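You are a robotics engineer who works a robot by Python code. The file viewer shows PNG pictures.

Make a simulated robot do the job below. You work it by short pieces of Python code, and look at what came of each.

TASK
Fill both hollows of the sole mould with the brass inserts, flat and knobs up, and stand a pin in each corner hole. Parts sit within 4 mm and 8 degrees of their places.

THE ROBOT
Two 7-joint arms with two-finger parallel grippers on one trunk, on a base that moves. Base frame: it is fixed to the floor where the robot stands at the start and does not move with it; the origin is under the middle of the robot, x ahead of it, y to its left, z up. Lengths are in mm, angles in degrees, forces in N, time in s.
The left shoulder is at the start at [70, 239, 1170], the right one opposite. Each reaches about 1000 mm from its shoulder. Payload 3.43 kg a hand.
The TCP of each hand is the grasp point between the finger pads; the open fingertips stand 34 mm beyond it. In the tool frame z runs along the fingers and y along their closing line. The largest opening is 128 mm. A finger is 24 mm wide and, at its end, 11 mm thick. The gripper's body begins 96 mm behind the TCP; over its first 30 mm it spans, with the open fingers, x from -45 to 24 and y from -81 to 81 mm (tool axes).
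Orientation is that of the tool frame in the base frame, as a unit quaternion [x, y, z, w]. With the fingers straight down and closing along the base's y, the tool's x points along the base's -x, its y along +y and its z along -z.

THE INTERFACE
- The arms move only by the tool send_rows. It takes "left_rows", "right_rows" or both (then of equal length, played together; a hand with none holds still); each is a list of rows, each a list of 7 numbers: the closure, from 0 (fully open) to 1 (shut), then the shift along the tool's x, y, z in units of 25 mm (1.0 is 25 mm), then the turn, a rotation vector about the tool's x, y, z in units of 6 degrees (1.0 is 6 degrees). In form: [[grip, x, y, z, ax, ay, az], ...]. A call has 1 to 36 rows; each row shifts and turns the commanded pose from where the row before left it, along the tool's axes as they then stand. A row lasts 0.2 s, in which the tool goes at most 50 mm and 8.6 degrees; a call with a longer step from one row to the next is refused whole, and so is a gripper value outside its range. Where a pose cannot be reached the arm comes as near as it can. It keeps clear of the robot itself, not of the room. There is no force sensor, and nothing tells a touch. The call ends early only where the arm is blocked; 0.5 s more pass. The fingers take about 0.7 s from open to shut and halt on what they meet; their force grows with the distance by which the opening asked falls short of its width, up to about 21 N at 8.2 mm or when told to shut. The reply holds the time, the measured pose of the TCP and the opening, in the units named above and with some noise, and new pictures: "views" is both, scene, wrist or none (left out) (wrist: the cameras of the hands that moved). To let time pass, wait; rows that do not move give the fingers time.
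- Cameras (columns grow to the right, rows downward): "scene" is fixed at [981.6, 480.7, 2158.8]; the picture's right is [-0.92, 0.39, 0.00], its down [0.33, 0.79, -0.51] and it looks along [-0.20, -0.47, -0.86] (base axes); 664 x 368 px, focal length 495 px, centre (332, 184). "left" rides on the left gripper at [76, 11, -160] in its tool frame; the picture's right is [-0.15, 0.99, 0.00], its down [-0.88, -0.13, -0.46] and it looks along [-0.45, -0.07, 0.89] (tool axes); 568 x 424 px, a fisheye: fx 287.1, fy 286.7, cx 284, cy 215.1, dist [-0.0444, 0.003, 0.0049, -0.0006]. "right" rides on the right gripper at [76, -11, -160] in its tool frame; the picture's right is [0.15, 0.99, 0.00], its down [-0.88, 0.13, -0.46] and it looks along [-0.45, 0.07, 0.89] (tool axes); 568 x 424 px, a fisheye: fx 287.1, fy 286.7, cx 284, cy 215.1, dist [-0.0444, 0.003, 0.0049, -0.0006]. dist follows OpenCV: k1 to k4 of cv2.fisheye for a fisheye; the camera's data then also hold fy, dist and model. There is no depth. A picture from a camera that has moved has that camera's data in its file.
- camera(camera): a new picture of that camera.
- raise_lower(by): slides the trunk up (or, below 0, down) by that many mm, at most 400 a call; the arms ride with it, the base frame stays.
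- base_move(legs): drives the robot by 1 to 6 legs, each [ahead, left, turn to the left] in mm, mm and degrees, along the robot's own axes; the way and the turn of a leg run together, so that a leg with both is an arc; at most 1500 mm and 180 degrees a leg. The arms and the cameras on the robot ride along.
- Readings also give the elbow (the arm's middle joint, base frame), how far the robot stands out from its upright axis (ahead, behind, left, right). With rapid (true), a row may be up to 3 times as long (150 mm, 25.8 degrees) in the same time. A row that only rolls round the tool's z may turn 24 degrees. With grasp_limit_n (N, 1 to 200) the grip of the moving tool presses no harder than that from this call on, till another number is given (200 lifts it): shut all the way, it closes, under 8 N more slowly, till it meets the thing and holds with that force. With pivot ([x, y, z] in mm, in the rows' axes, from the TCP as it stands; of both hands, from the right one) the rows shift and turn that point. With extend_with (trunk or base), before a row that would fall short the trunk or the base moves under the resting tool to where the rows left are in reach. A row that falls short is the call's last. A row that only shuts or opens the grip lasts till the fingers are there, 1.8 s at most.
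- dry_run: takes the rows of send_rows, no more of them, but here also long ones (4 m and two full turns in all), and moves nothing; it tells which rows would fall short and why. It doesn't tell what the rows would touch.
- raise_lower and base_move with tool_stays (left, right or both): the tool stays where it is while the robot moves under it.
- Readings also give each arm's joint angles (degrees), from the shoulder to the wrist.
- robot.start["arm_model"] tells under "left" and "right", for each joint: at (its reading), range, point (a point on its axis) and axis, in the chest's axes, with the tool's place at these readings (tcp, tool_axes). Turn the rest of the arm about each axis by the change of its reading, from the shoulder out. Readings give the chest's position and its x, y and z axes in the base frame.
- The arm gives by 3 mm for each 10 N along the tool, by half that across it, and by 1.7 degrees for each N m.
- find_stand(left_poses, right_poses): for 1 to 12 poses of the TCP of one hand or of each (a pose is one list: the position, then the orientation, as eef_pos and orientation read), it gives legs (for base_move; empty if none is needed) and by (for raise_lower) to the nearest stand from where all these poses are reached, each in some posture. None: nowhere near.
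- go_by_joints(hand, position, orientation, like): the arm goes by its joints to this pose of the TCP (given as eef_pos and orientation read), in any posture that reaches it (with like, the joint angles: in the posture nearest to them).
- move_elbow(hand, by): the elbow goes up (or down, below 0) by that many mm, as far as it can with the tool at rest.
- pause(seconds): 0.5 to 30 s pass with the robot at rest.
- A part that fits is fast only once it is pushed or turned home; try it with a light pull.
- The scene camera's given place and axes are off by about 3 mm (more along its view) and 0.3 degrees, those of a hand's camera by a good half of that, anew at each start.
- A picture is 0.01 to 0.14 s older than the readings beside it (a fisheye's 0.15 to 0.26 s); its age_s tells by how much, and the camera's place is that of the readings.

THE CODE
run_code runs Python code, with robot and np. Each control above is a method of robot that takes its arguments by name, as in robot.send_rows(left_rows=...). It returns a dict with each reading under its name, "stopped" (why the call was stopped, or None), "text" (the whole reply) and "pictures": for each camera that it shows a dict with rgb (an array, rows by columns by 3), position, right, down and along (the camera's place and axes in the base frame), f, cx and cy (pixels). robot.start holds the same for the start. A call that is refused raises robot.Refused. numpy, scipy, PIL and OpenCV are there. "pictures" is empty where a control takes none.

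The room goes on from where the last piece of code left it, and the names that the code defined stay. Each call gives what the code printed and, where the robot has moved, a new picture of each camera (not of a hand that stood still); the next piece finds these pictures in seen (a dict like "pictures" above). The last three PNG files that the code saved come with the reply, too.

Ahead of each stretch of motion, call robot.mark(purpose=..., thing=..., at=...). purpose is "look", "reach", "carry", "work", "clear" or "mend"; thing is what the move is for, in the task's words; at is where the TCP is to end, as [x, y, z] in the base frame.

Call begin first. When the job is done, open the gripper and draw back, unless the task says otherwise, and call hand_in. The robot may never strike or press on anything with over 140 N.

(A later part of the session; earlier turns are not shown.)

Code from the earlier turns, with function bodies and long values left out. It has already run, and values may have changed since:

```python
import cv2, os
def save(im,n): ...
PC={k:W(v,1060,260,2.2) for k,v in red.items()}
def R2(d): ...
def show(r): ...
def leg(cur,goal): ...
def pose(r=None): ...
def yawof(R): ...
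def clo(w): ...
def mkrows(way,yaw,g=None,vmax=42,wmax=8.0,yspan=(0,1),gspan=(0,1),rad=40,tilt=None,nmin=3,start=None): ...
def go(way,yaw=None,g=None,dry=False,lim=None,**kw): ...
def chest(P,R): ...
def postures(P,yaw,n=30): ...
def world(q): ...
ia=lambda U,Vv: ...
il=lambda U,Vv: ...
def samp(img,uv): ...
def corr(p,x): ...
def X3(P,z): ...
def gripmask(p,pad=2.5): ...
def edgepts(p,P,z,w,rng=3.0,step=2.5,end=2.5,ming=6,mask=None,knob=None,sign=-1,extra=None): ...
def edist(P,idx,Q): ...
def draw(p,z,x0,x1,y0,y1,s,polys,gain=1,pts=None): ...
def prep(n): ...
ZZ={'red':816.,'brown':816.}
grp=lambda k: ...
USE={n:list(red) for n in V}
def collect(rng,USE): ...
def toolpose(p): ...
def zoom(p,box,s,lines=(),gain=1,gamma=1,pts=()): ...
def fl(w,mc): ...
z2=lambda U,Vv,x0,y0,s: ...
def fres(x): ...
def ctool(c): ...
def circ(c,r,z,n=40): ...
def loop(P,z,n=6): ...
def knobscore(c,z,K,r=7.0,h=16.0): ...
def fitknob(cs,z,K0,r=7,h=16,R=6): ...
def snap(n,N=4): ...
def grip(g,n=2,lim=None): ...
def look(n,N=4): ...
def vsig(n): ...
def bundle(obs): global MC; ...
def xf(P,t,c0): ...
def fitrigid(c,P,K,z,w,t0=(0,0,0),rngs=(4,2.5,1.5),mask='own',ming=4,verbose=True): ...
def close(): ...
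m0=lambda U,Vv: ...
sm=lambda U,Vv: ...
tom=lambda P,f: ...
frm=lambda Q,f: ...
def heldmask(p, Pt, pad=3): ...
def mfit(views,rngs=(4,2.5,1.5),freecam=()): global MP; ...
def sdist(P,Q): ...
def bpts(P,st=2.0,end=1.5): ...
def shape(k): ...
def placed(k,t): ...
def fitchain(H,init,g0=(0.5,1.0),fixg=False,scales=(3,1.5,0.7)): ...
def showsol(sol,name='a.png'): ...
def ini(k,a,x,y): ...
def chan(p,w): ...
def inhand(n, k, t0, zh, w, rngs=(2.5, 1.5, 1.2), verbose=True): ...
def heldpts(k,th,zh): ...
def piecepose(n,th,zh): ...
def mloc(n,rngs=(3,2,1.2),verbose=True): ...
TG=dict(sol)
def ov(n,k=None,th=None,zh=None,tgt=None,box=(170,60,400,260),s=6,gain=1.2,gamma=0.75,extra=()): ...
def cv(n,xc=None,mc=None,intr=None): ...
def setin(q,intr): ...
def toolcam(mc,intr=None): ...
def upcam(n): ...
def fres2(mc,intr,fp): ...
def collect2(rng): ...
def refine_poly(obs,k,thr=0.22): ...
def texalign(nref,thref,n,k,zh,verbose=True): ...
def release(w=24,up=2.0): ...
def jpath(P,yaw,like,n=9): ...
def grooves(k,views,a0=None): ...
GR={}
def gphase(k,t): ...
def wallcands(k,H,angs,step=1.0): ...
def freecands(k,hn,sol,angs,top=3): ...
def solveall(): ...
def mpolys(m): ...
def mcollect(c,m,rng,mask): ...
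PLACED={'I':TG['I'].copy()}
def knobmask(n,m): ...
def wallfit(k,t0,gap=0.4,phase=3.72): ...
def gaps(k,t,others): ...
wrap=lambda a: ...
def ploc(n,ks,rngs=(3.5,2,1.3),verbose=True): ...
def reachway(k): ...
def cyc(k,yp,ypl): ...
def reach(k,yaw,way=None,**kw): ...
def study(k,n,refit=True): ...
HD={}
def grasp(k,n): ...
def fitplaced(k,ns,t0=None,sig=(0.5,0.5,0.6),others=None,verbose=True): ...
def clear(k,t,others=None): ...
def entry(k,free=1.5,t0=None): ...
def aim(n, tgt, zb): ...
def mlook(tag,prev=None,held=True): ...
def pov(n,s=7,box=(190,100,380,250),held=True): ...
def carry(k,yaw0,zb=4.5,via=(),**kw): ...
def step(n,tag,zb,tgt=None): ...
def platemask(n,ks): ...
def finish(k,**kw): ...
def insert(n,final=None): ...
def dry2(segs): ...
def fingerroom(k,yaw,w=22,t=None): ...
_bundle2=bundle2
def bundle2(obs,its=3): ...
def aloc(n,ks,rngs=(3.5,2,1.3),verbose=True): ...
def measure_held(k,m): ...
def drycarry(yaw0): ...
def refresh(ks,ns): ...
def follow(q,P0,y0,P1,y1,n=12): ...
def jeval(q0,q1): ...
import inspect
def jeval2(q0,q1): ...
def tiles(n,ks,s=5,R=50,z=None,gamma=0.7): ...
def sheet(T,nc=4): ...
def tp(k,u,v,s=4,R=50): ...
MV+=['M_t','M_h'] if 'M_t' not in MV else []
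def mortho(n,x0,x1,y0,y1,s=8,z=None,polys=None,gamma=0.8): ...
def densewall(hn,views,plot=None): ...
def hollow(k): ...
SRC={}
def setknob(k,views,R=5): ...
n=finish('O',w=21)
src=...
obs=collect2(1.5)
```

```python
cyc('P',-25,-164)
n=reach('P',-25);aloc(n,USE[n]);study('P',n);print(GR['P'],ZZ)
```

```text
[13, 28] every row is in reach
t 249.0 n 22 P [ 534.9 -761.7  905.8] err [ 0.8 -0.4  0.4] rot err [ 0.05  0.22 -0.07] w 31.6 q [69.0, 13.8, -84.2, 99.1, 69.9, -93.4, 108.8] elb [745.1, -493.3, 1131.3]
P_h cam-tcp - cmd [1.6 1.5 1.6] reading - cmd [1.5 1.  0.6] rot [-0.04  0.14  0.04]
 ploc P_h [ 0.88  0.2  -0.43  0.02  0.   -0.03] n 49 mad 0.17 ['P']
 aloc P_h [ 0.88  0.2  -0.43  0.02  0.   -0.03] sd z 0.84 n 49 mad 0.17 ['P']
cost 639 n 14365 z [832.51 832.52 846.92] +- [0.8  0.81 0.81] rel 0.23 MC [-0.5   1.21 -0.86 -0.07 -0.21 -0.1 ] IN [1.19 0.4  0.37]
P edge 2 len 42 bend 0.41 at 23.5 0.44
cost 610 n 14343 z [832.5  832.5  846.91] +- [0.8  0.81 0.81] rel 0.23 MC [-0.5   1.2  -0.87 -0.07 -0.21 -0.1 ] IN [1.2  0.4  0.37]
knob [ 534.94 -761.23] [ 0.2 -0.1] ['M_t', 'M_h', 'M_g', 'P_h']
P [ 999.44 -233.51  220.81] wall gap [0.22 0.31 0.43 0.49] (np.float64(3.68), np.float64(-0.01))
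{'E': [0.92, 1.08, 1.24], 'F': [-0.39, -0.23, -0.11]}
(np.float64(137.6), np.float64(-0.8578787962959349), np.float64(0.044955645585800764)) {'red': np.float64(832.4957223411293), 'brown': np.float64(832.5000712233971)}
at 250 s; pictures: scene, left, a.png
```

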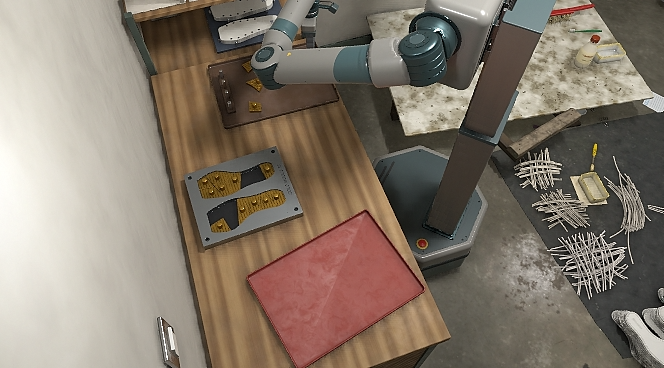

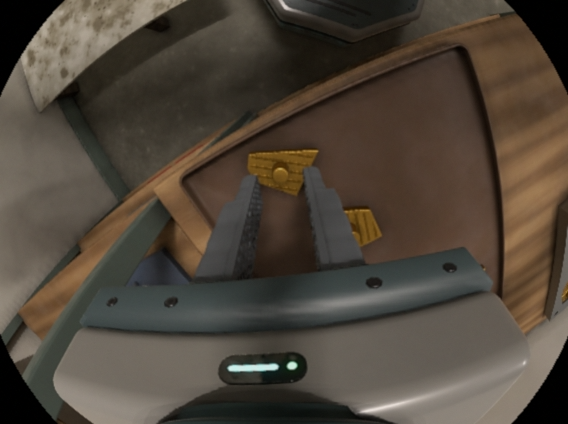

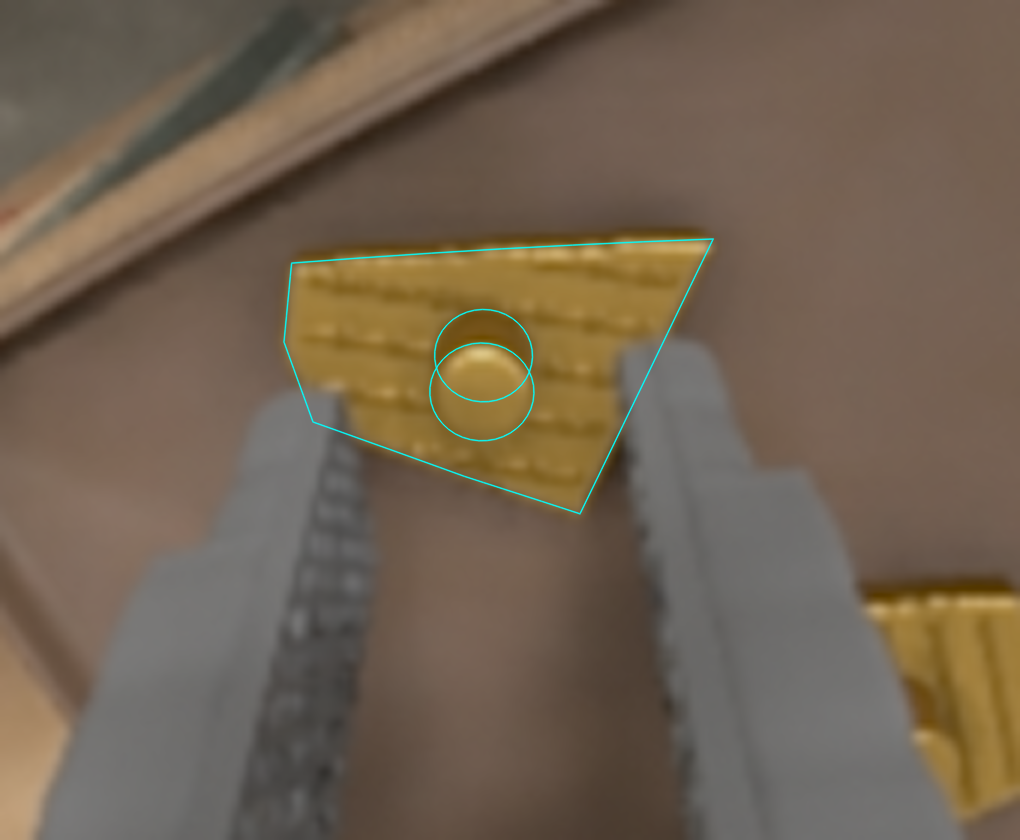

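```python
PC['P']=np.delete(PC['P'],3,0);obs=collect2(1.5);bundle2(obs,2);TG['P']=wallfit('P',TG['P'])
refresh(['F','E'],['M_a','M_b','M_c','M_d','F_d'])
print(gaps('P',TG['P'],PLACED));print({k:(PLACED[k]-TG[k]).round(2) for k in 'EF'})
ZG=41.2
grasp('P','P_h');HD['entry']=entry('P')
```

```text
cost 611 n 14351 z [832.49 832.5  846.9 ] +- [0.8  0.81 0.81] rel 0.23 MC [-0.5   1.2  -0.87 -0.07 -0.21 -0.1 ] IN [1.2  0.4  0.37]
P [ 999.43 -233.49  220.81] wall gap [0.2  0.3  0.43 0.49] (np.float64(3.68), np.float64(-0.01))
 placed F [1035.53 -230.28  -20.36] vs [1035.33 -231.14  -20.24] n 181 mad 0.09
 placed E [ 959.37 -255.76  284.76] vs [ 960.4  -255.87  284.85] n 182 mad 0.06
{'F': [-0.06, 0.04, 0.12]}
{'E': array([-0.74,  0.57, -0.36]), 'F': array([0.16, 0.86, 0.16])}
off [2.2 1.6 1.6] move [ -1.3  -1.6 -33.2]
t 251.0 n 5 P [ 533.1 -762.8  873.3] err [0.3 0.1 1.2] rot err [ 0.05  0.22 -0.07] w 31.6 q [66.4, 13.4, -85.6, 97.1, 67.1, -91.1, 107.5] elb [739.5, -489.5, 1113.8]
w 14.2 None 252.0
P_g cam-tcp - cmd [1.6 1.8 0.4] reading - cmd [ 0.1 -0.4  0.8] rot [ 0.11  0.14 -0.06]
 aloc P_g [-0.51  0.48 -0.12  0.01  0.02 -0.  ] sd z 0.63 n 46 mad 0.12 ['N', 'P']
 aloc P_g [-0.52  0.42 -0.2   0.01  0.01  0.02] sd z 1.34 n 16 mad 0.04 ['N']
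 rigid [ 1.42 -0.31 24.94] n 37 mean 0.01 mad 0.16
before closing [  1.45  -0.18 -39.92] 25.06 tilt [ 0.15 -0.12]
  nominal [ 999.43 -233.49  220.81] {'wall': 0.17, 'E': 2.06, 'F': -0.06}
  entry [ 998.41 -234.86  221.01] {'wall': 1.24, 'E': 1.31, 'F': 1.29}
at 253 s; pictures: scene, left, a.png
```

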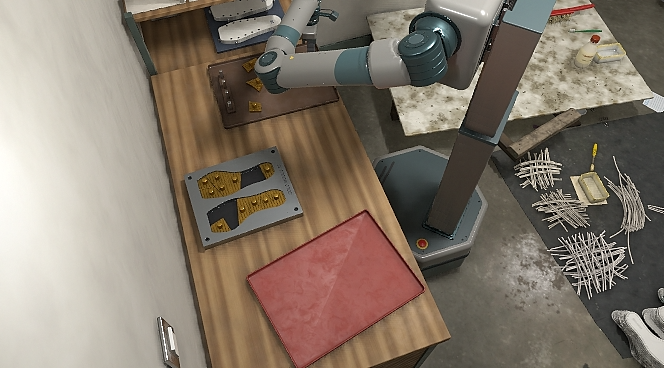

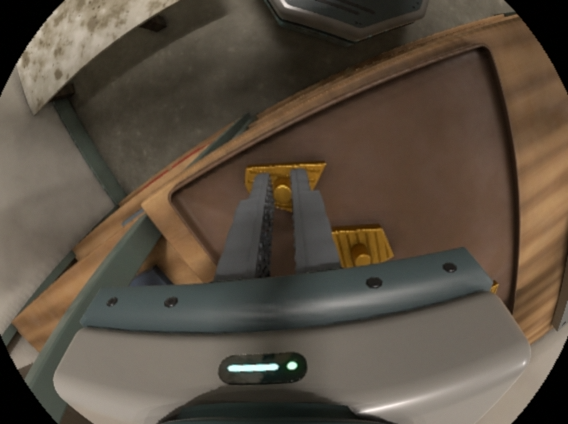

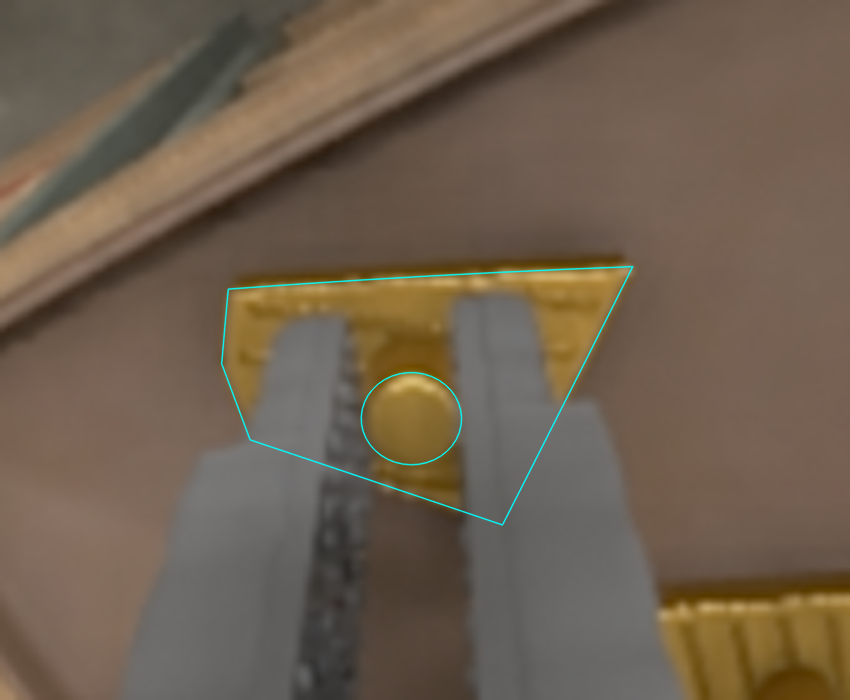

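```python
assert drycarry(-164);n=carry('P',-164,zb=5)
```

```text
28 every row is in reach
t 259.0 n 27 P [1000.2 -235.6  898. ] err [ 1.6 -0.2 -1.3] rot err [ 0.03 -0.23 -0.09] w 14.2 q [63.7, 87.6, -85.6, 92.5, 87.6, -67.9, -108.6] elb [793.0, 4.9, 1264.5]
P_a cam-tcp - cmd [ 1.9  1.6 -0.1] reading - cmd [ 1.6 -0.4 -1.2] rot [-0.12 -0.23 -0.04]
 mloc P_a [-0.17 -0.79  0.37  0.02  0.01 -0.02] n 315 mad 0.15
 tex P_a [ 1.63 -0.03 24.73] ncc 0.38 1525
  P_a insert error [ 0.6   0.14 -0.06] underside over rim 4.8 tilt [-0.22  0.09]
at 260 s; pictures: scene, left, a.png
```

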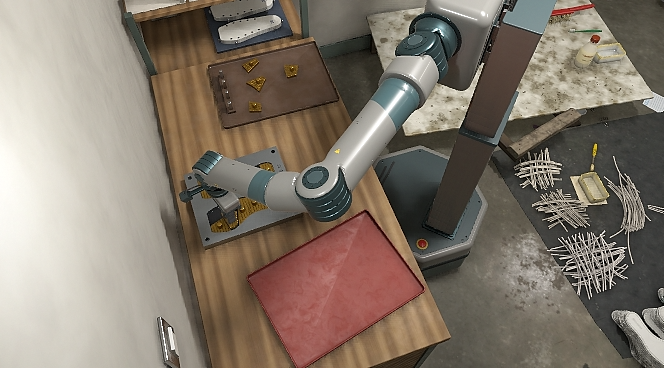

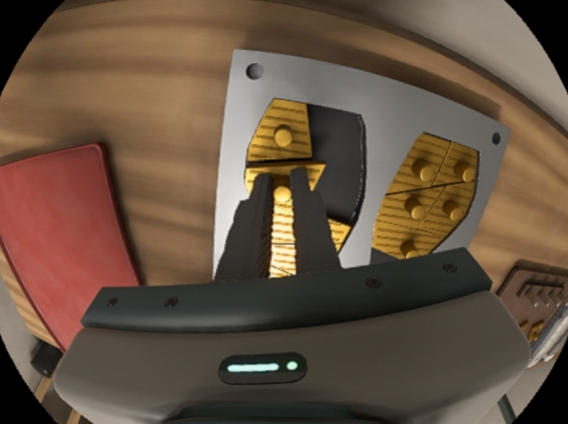

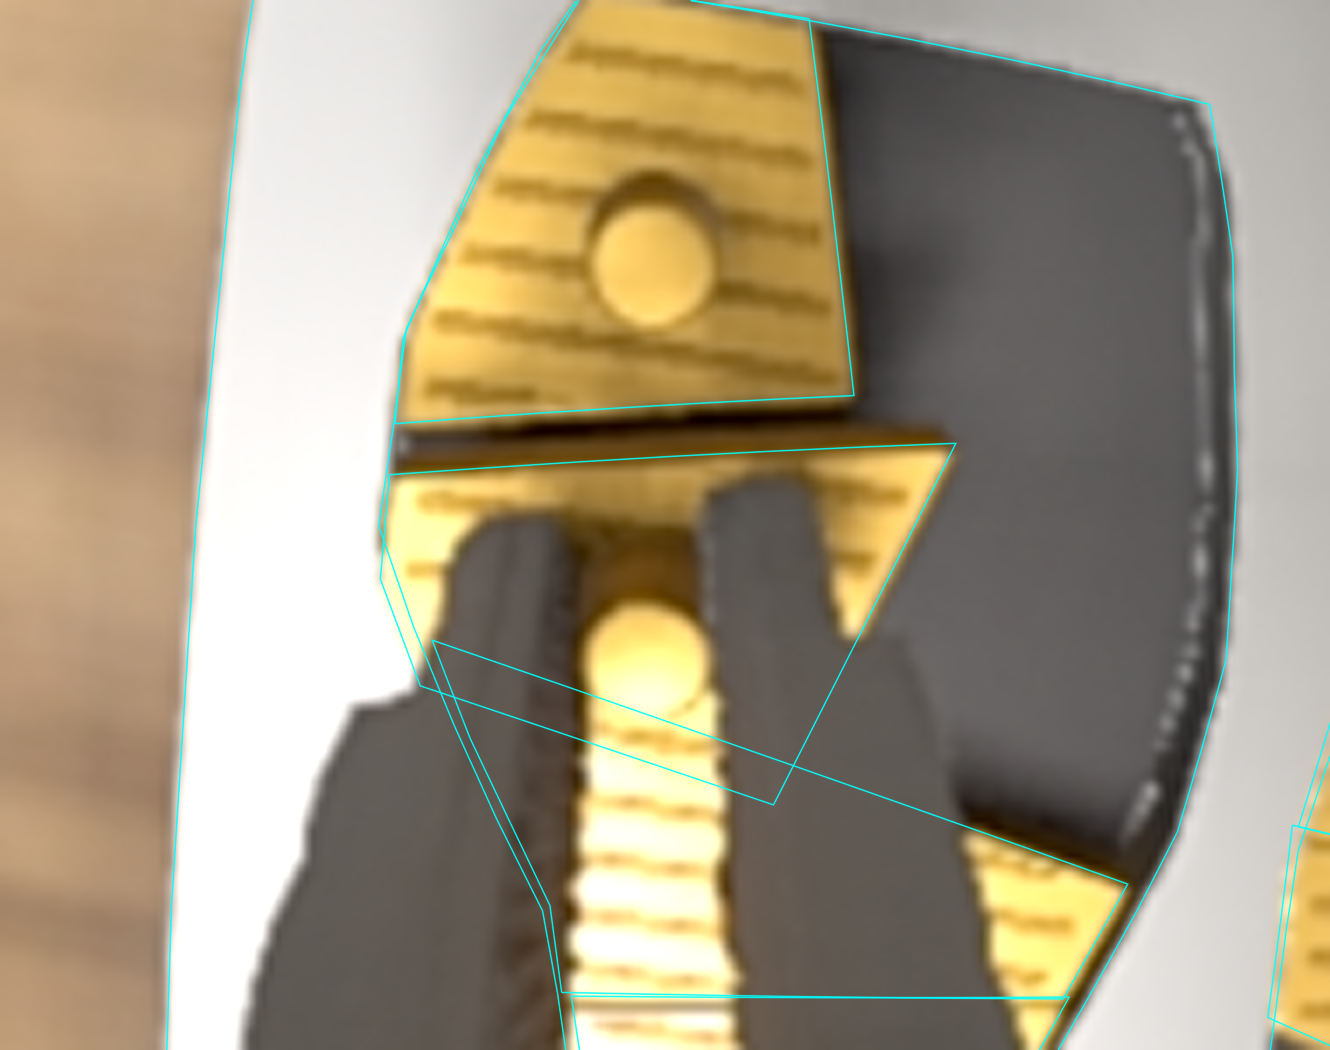

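```python
HD['ref']=n;HD['tex']=np.zeros(3)
n,ok=insert(n,np.array([998.8,-233.9,220.9]));print(ok)
```

```text
P_a insert error [ 0.6   0.14 -0.06] underside over rim 4.8 tilt [-0.22  0.09]
P_b cam-tcp - cmd [0.6 1.6 0.5] reading - cmd [-0.1  0.9 -0.5] rot [ 0.05 -0.15 -0.17]
 mloc P_b [-0.19 -0.44  0.42 -0.07 -0.03  0.05] n 311 mad 0.15
 tex P_b [ 1.42 -0.3  24.96] ncc 0.99 1525
  P_b insert error [-1.25  0.04 -0.06] underside over rim -6.4 tilt [-0.18  0.02]
  P_b insert error [-1.64 -0.92  0.05] underside over rim -6.4 tilt [-0.18  0.02]
t 262.8 n 4 P [1001.2 -234.   882.4] err [1.6 0.7 2.1] rot err [ 0.03 -0.23  0.02] w 14.2 q [62.2, 86.7, -86.3, 91.3, 87.5, -65.7, -108.8] elb [796.7, -1.4, 1259.5]
P_c cam-tcp - cmd [1.5 2.  2. ] reading - cmd [1.7 0.7 2.1] rot [ 0.02 -0.16 -0.02]
 mloc P_c [-0.18 -1.47  0.53 -0.04  0.01 -0.03] n 302 mad 0.15
 tex P_c [ 1.42 -0.35 25.05] ncc 0.98 1525
  P_c insert error [ 0.76 -0.44  0.08] underside over rim -12.0 tilt [-0.15  0.01]
CHECK seat
False
at 263 s; pictures: scene, left, a.png
```

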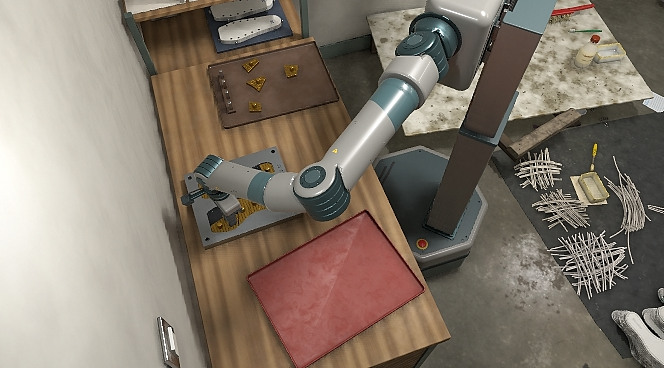

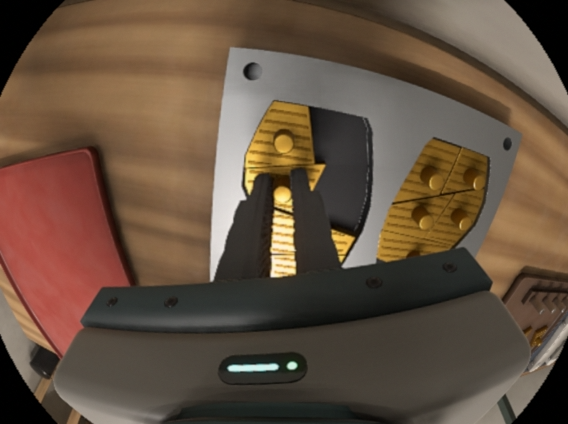

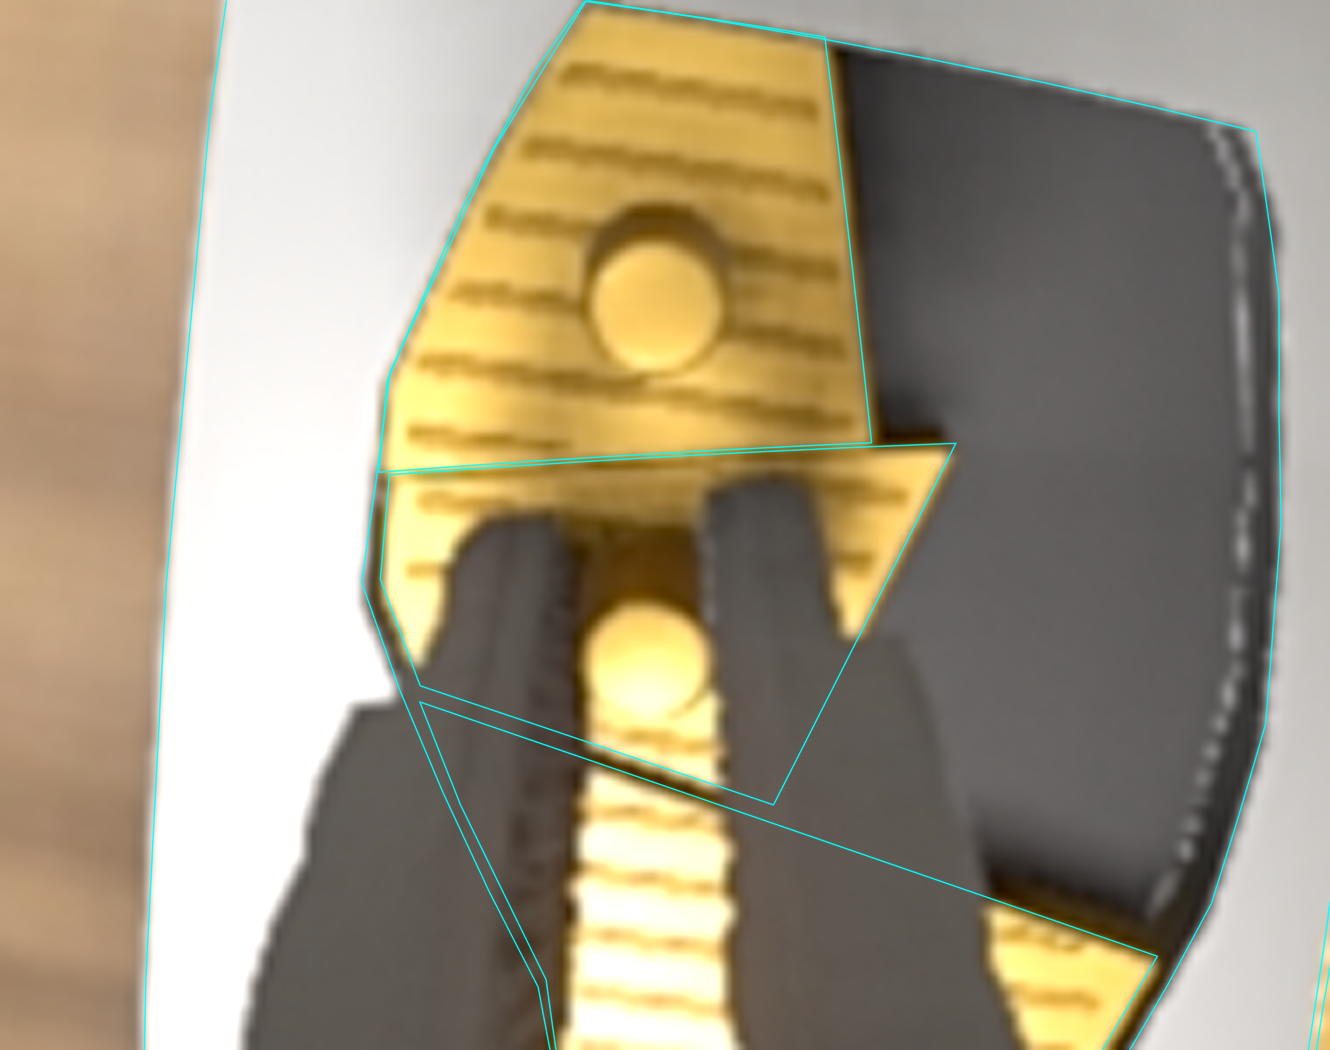

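```python
n=finish('P',w=21)
```

```text
w 21.2 None
t 265.6 n 5 P [1001.3 -236.6  938.1] err [ 1.7 -1.9  0.1] rot err [ 0.03 -0.23  0.02] w 21.2 q [65.3, 89.3, -81.9, 94.3, 88.2, -73.3, -108.7] elb [789.1, 14.0, 1271.3]
P_d cam-tcp - cmd [1.8 0.4 0.6] reading - cmd [ 1.8 -1.8  0.3] rot [-0.   -0.13 -0.04]
 mloc P_d [-0.31 -0.2  -0.3  -0.    0.01 -0.02] n 340 mad 0.15
 placed P [ 999.31 -234.44  220.78] vs [ 999.56 -234.34  220.98] n 9 mad 0.05
at 266 s; pictures: scene, left, b.png
```

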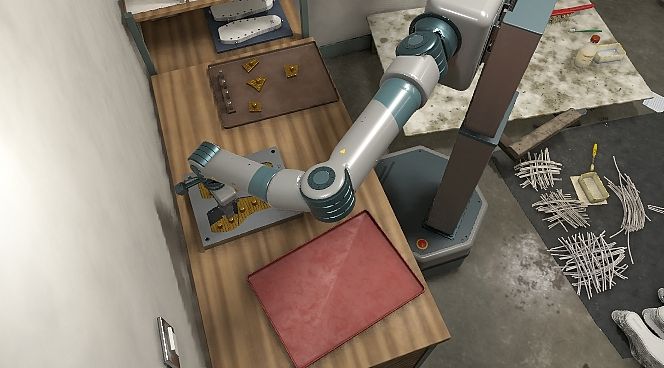

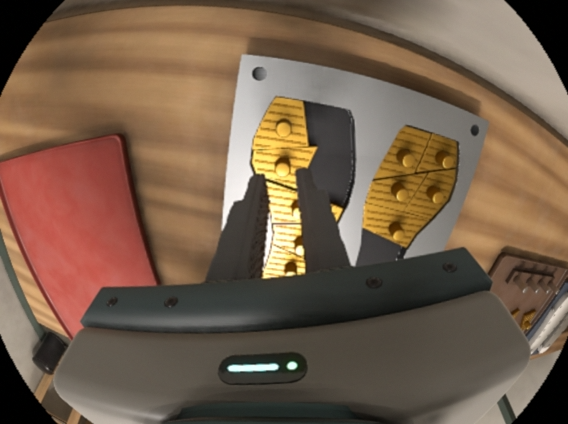

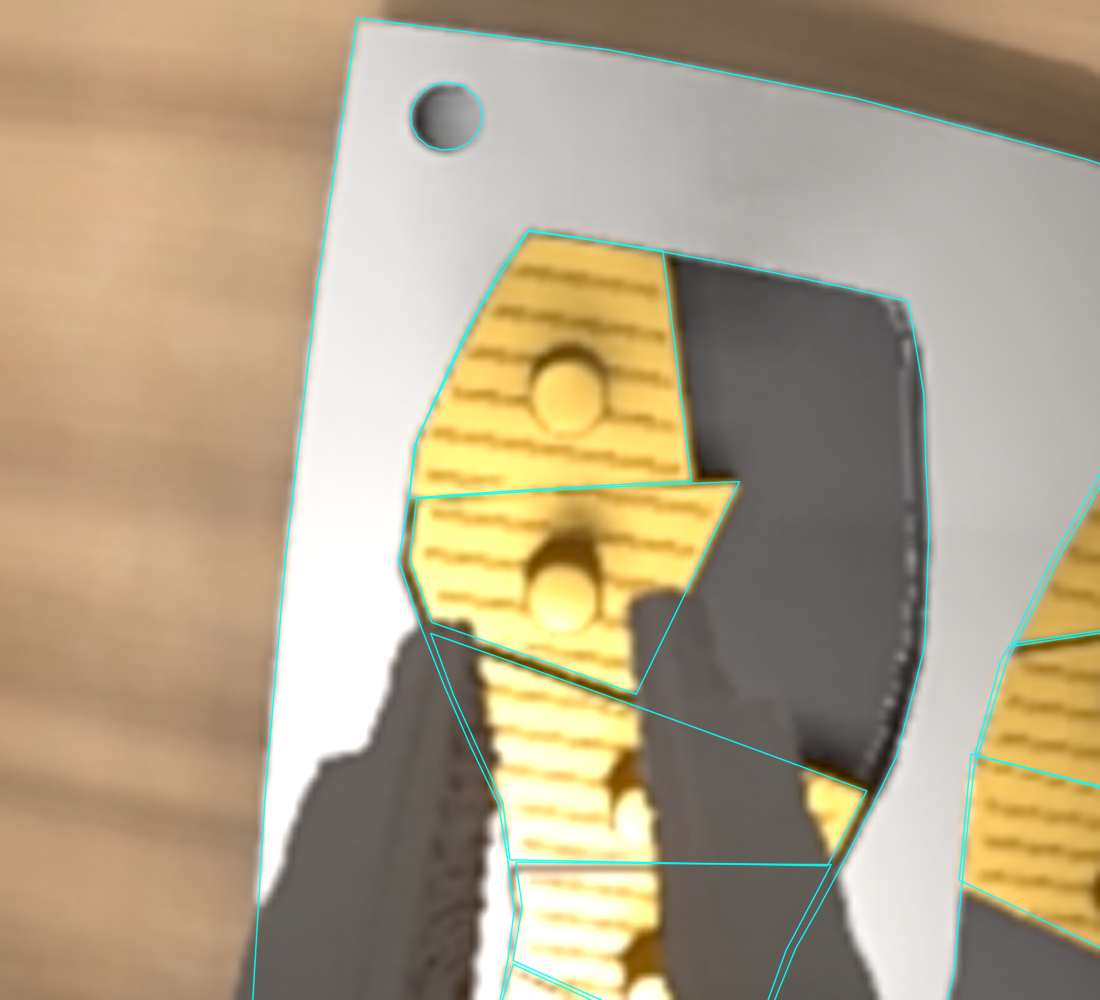

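```python
setknob('J',['M_t'],4);cyc('J',-150,-27)
n=reach('J',-150);aloc(n,USE[n]);save(sheet(tiles(n,['J','K','L','N'],6),2),'a.png')
```

```text
J [ 797.3 -629.4] [1.1 1.9] 0.52
[10, 20] every row is in reach
t 270.5 n 16 P [ 796.1 -630.3  902.9] err [ 1.   0.7 -0. ] rot err [ 0.   0.  -0.2] w 31.7 q [70.4, 44.3, -83.0, 99.1, 75.0, -85.4, -45.7] elb [850.0, -295.2, 1176.3]
J_h cam-tcp - cmd [ 2.2  0.5 -0.4] reading - cmd [ 1.2  0.9 -0.2] rot [-0.03 -0.06 -0.16]
 ploc J_h [ 0.06  0.79  1.87 -0.02  0.03 -0.08] n 44 mad 0.13 ['J', 'K', 'L']
 aloc J_h [-0.08  0.76  0.87 -0.06  0.05 -0.15] sd z 0.3 n 119 mad 0.06 ['HR', 'MO', 'hNR', 'J', 'K', 'L']
at 271 s; pictures: scene, left, a.png
```

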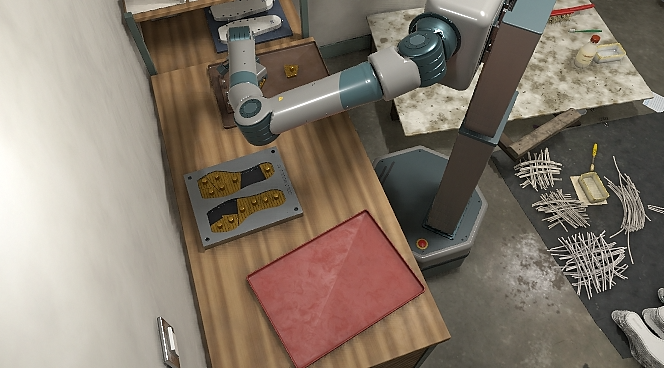

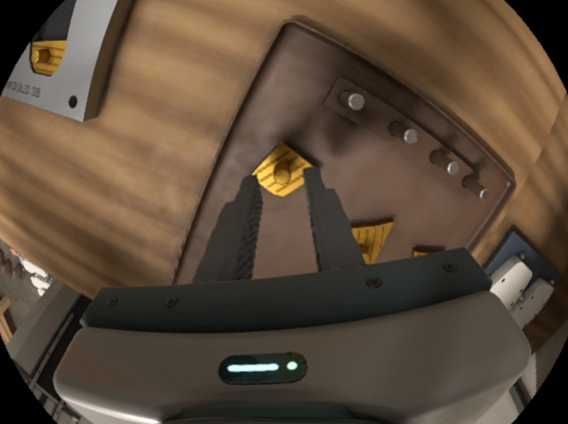

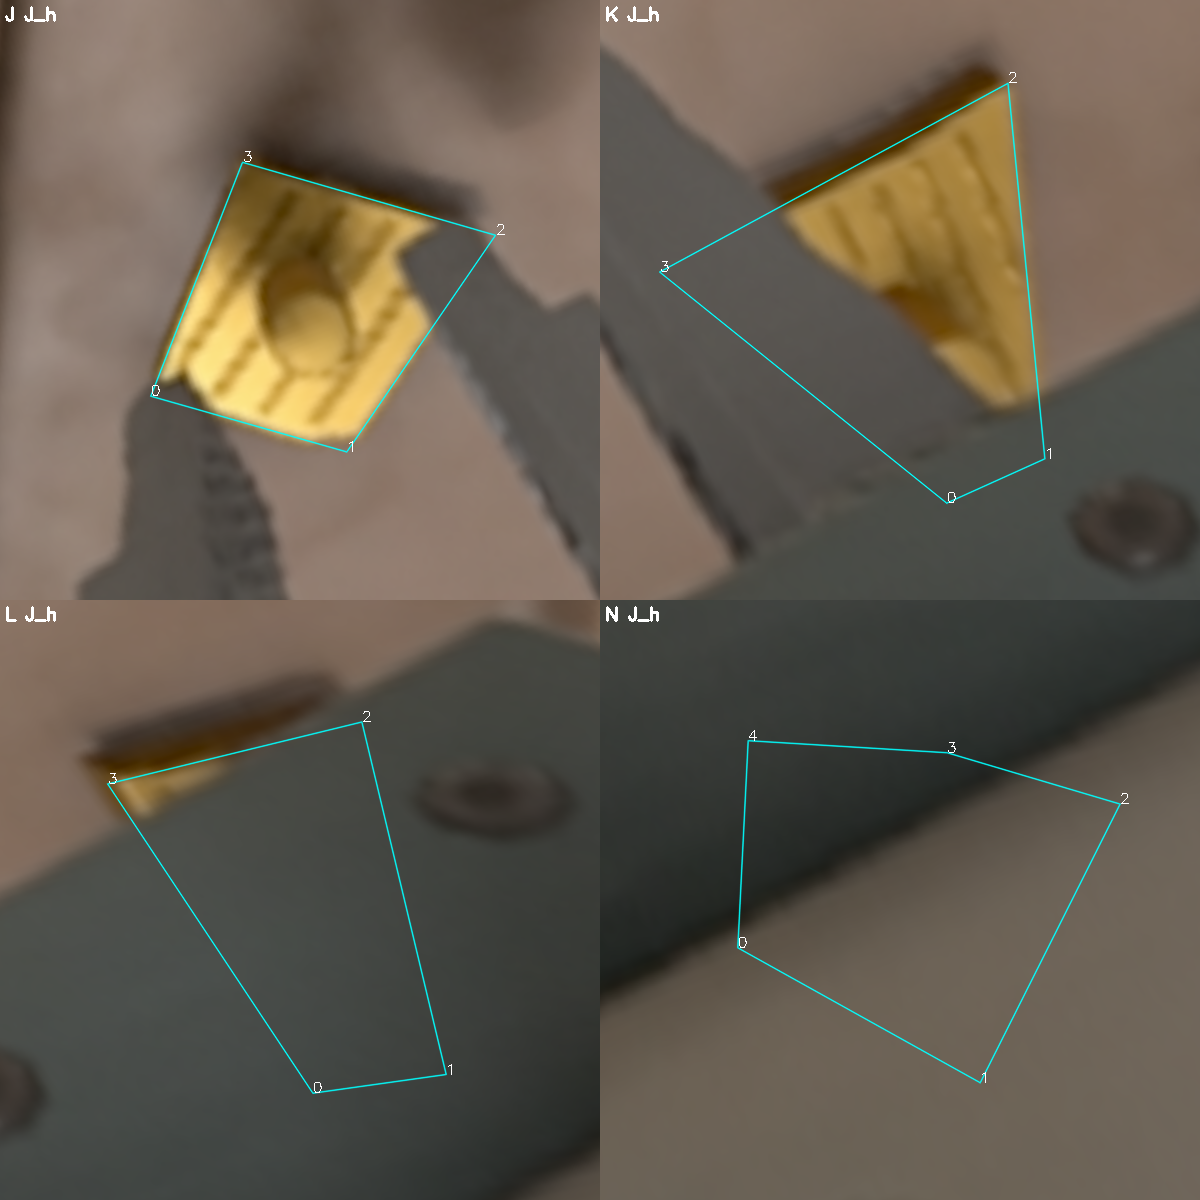

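```python
P=PC['J'];PC['J']=np.array([P[0],tp('J',298,441,6),tp('J',357,438,6),P[2],P[3]])
MV.append('J_h')
study('J',n);print(GR['J'],ZZ)
refresh(['F','E','P'],['P_a','P_d','M_c','M_d'] ) if False else None
for k,vs_ in(('F',['P_a','P_b','P_d','M_c','M_d','F_d']),('P',['P_d'])): refresh([k],vs_)
print(gaps('J',TG['J'],PLACED));e=entry('J')
save(sheet(tiles(n,['J'],8)+tiles('M_t',['J'],8),2),'b.png')
```

```text
cost 649 n 14665 z [832.43 832.41 846.89] +- [0.79 0.8  0.8 ] rel 0.21 MC [-0.48  1.22 -0.88 -0.06 -0.23 -0.09] IN [1.21 0.38 0.41]
J edge 0 len 26 bend 0.62 at 12.5 0.73
J edge 3 len 43 bend -1.02 at 13.5 0.63
cost 622 n 14661 z [832.42 832.4  846.88] +- [0.79 0.8  0.8 ] rel 0.21 MC [-0.48  1.22 -0.87 -0.06 -0.23 -0.09] IN [1.22 0.39 0.41]
knob [ 797.02 -629.36] [-0.6  0. ] ['M_t', 'J_h']
J [1040.33 -271.76  122.05] wall gap [0.09 0.3  0.39 0.49] (np.float64(3.75), np.float64(-0.16))
{'F': [1.06, 1.37, 1.53], 'P': [0.15, 0.18, 1.43]}
(np.float64(56.2), np.float64(2.8414316966332627), np.float64(0.06846661205810878)) {'red': np.float64(832.4167354688742), 'brown': np.float64(832.3950222806366)}
 placed F [1035.55 -230.53  -20.5 ] vs [1035.51 -230.35  -20.36] n 93 mad 0.14
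 placed P [ 999.26 -234.35  220.8 ] vs [ 999.29 -234.5   220.78] n 9 mad 0.07
{'F': [0.82, 1.2, 1.33], 'P': [0.13, 0.16, 1.52]}
  nominal [1040.33 -271.76  122.05] {'wall': 0.07, 'F': 0.79, 'P': 0.14}
  entry [1040.2  -271.29  121.65] {'wall': 0.34, 'F': 0.49, 'P': 0.18}
at 271 s; pictures: a.png, b.png
```

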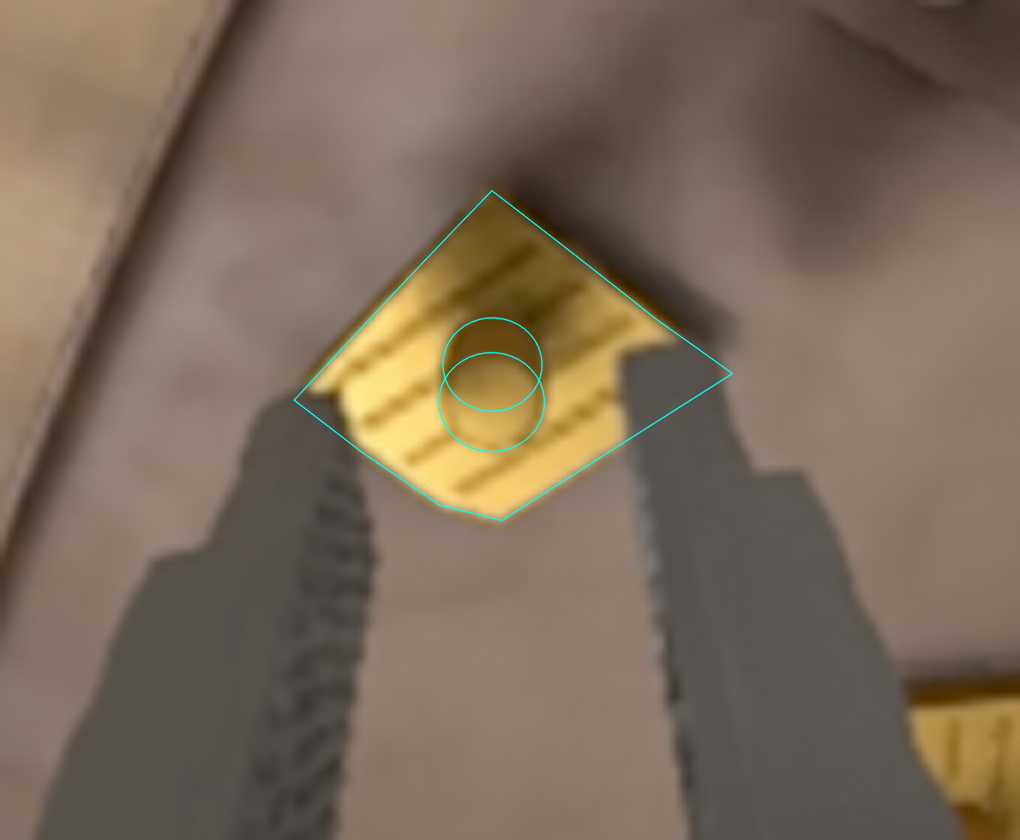

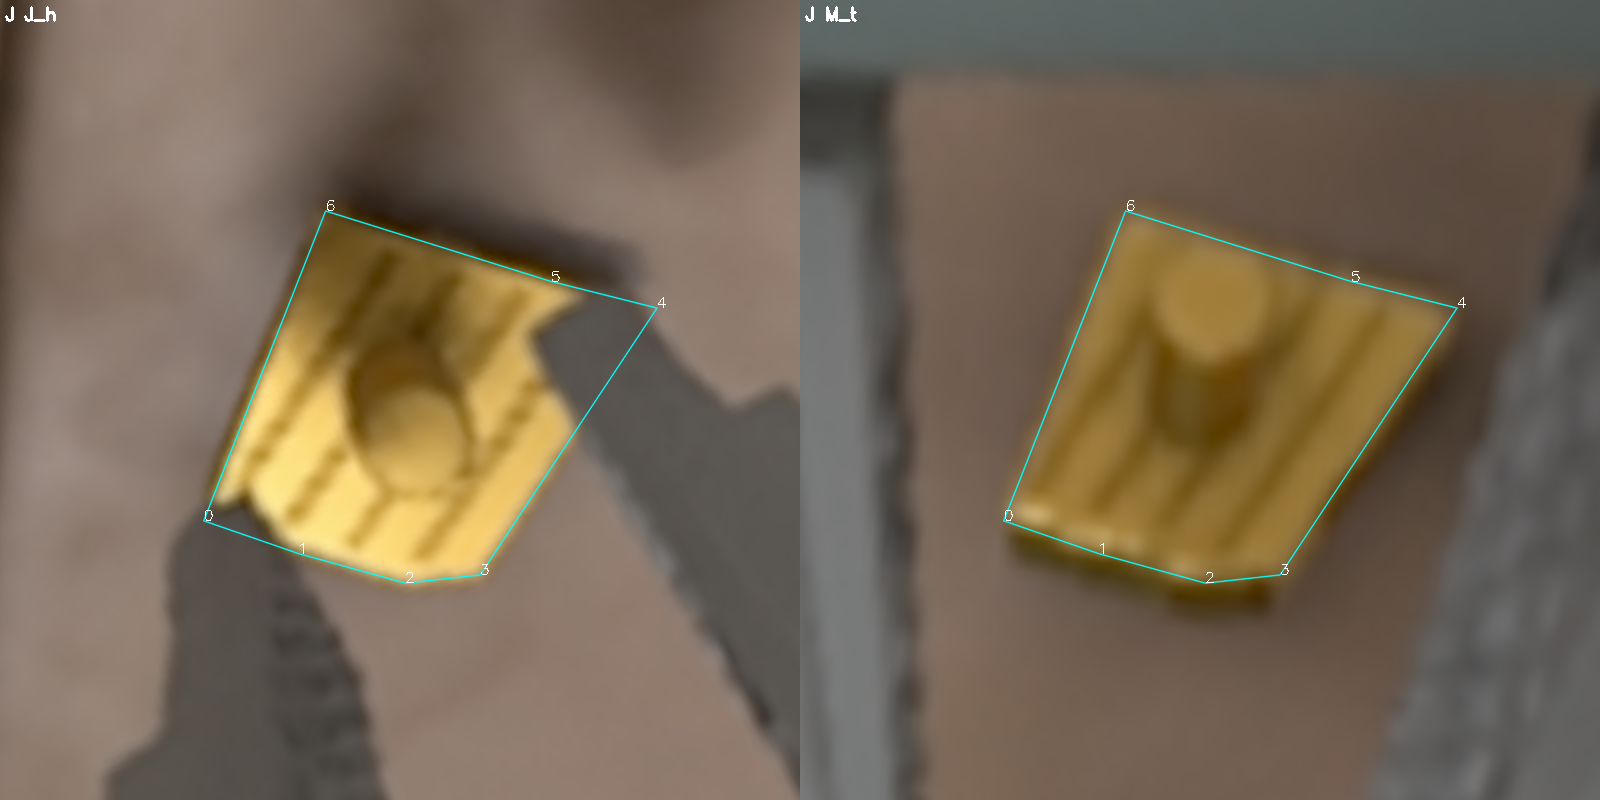

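```python
PC['J']=np.delete(PC['J'],[1,5],0);obs=collect2(1.5);bundle2(obs,2);TG['J']=wallfit('J',TG['J']);print(gaps('J',TG['J'],PLACED))
print([(y,fingerroom('J',y,21)) for y in(-40,-27,-15)])
ZG=42.3
grasp('J','J_h');save(cv2.imread('a.png')[...,::-1],'b.png')
assert abs(HD['th'][0])<2.2 and abs(HD['th'][1])<2 and -44.5<HD['zh']<-40
pp=PLACED.pop('P');HD['entry']=entry('J',free=0.9);PLACED['P']=pp
assert drycarry(-28);n=carry('J',-28,zb=5)
```

```text
cost 623 n 14667 z [832.41 832.39 846.88] +- [0.79 0.8  0.8 ] rel 0.21 MC [-0.48  1.22 -0.87 -0.06 -0.23 -0.1 ] IN [1.23 0.39 0.41]
J [1040.29 -272.06  122.05] wall gap [0.01 0.32 0.4  0.48] (np.float64(3.72), np.float64(-0.16))
{'F': [1.2, 1.28, 1.35], 'P': [0.14, 0.16, 1.61]}
[(-40, (-2.0, 12.7)), (-27, (-1.9, 10.4)), (-15, (-2.5, 10.7))]
off [2.1 1.  0.2] move [ -0.3   0.7 -28.5]
t 272.2 n 4 P [ 796.1 -630.2  873.1] err [ 1.4  0.  -1.3] rot err [ 0.   0.  -0.2] w 31.7 q [68.1, 43.8, -83.6, 97.6, 73.1, -83.2, -46.3] elb [843.2, -295.1, 1159.8]
w 14.1 None 273.0
J_g cam-tcp - cmd [ 1.1  1.3 -0. ] reading - cmd [-0.2  0.3 -0. ] rot [-0.03  0.02 -0.21]
 aloc J_g [ 1.05 -1.02  1.06  0.2  -0.02  0.09] sd z 0.22 n 94 mad 0.08 ['HR', 'MO', 'hNR', 'K', 'J']
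 aloc J_g [0.95 0.12 1.02 0.04 0.01 0.1 ] sd z 0.21 n 77 mad 0.04 ['HR', 'MO', 'hNR', 'K']
 rigid [  0.25  -0.73 151.09] n 21 mean -0.06 mad 0.1
before closing [  0.14   0.36 -43.06] 150.11 tilt [ 0.03 -0.01]
  nominal [1040.29 -272.06  122.05] {'wall': -0.0, 'F': 1.19}
  entry [1039.58 -271.78  121.67] {'wall': 0.57, 'F': 0.63}
23 every row is in reach
t 279.3 n 23 P [1039.  -269.4  902.9] err [0.7 1.8 0.3] rot err [-0.05  0.25 -0.02] w 14.1 q [58.1, 80.9, -74.6, 83.3, 87.1, -73.2, 22.7] elb [812.8, -31.8, 1240.7]
J_a cam-tcp - cmd [1.3 1.4 0.4] reading - cmd [0.4 1.8 0.2] rot [-0.22  0.03 -0.04]
 mloc J_a [-0.12  0.52 -0.5  -0.09  0.1  -0.05] n 474 mad 0.11
 tex J_a [  0.22  -0.58 150.12] ncc 0.41 2141
  J_a insert error [-0.66  1.17 -0.09] underside over rim 4.5 tilt [0.13 0.31]
at 280 s; pictures: scene, left, b.png, a.png
```

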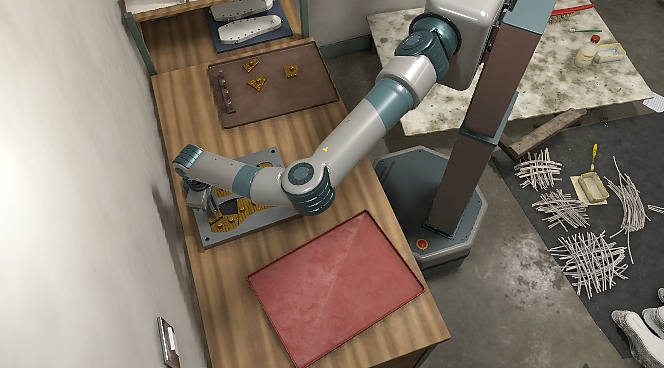

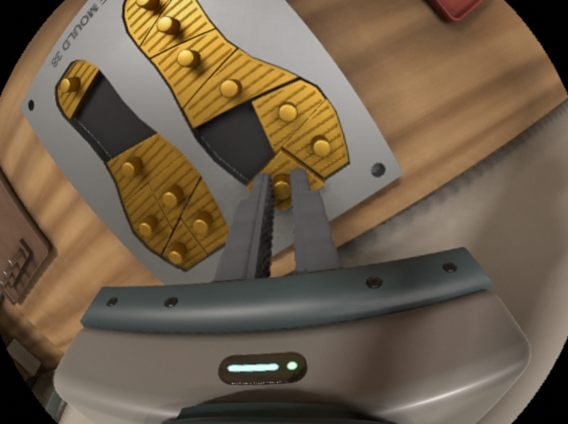

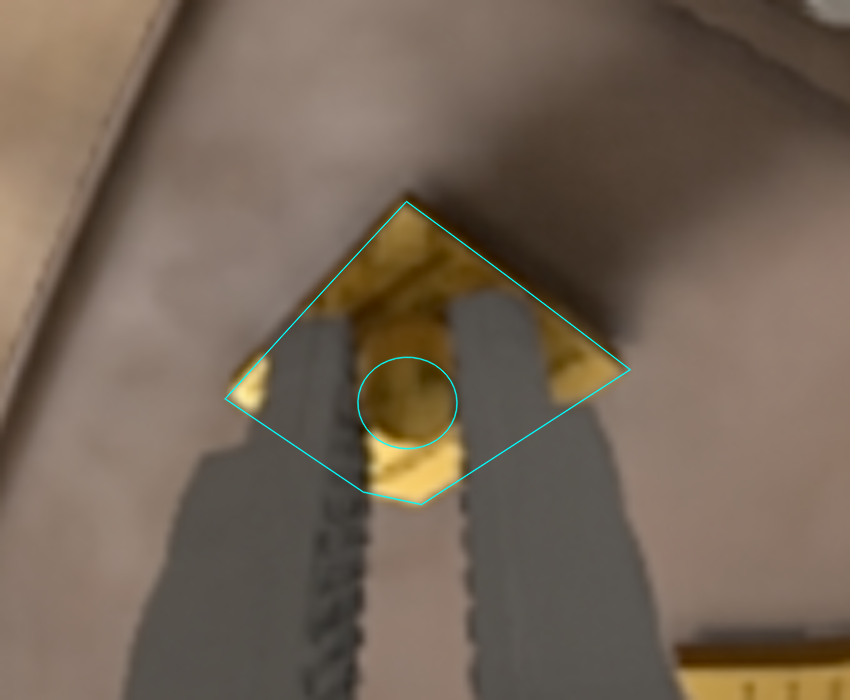

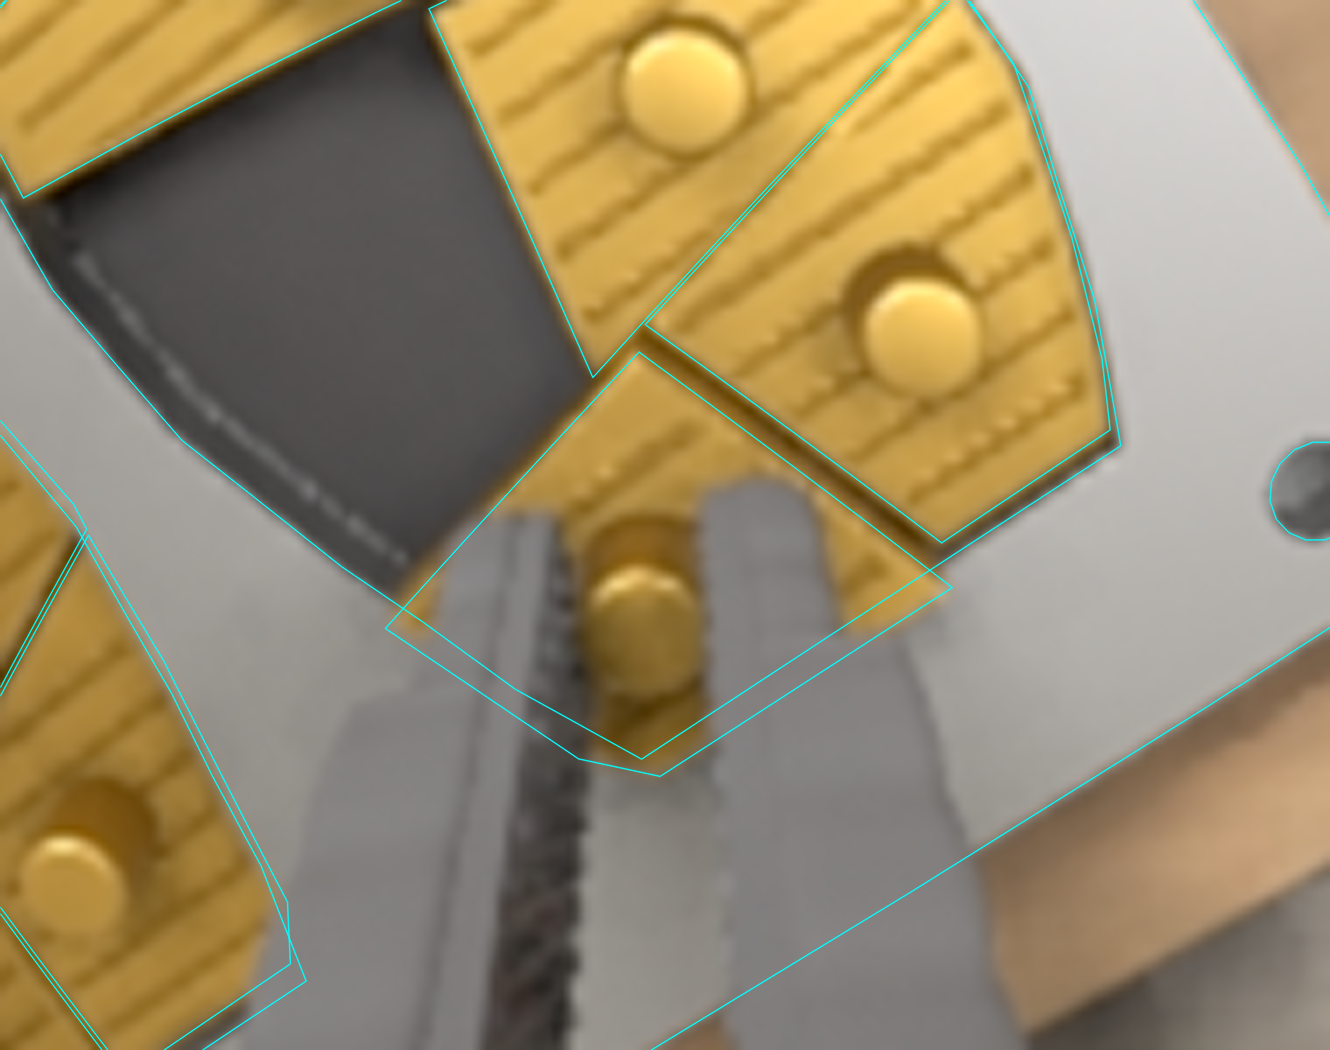

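```python
HD['th'][2]=150.6;HD['ref']=n;HD['tex']=np.zeros(3)
for k in 'FPE': refresh([k],['J_a'])
e1=np.array([1039.3,-271.1,121.9]);d,nm=clear('J',e1);print(dict(zip(nm,d.min(1).round(2))))
n=step(n,'_a2',-3.0,e1)
```

```text
placed P [ 999.25 -234.39  221.01] vs [ 999.26 -234.35  220.8 ] n 20 mad 0.04
 placed E [ 959.5  -255.85  285.  ] vs [ 959.35 -255.81  284.76] n 22 mad 0.03
{'wall': np.float64(1.23), 'I': np.float64(147.51), 'B': np.float64(108.95), 'D': np.float64(78.72), 'E': np.float64(44.73), 'F': np.float64(-0.02), 'P': np.float64(-0.72)}
  J_a insert error [-0.38  0.49 -0.8 ] underside over rim 4.5 tilt [0.13 0.31]
J_a2 cam-tcp - cmd [2.5 2.5 0.2] reading - cmd [ 1.7  1.1 -1.2] rot [-0.15  0.17 -0.3 ]
 mloc J_a2 [-0.75 -0.34 -0.46 -0.13  0.05 -0.09] n 466 mad 0.11
 tex J_a2 [  0.22  -0.69 150.67] ncc 0.99 2138
  J_a2 insert error [ 0.56  0.07 -0.31] underside over rim -3.0 tilt [0.22 0.28]
at 282 s; pictures: scene, left, a.png
```

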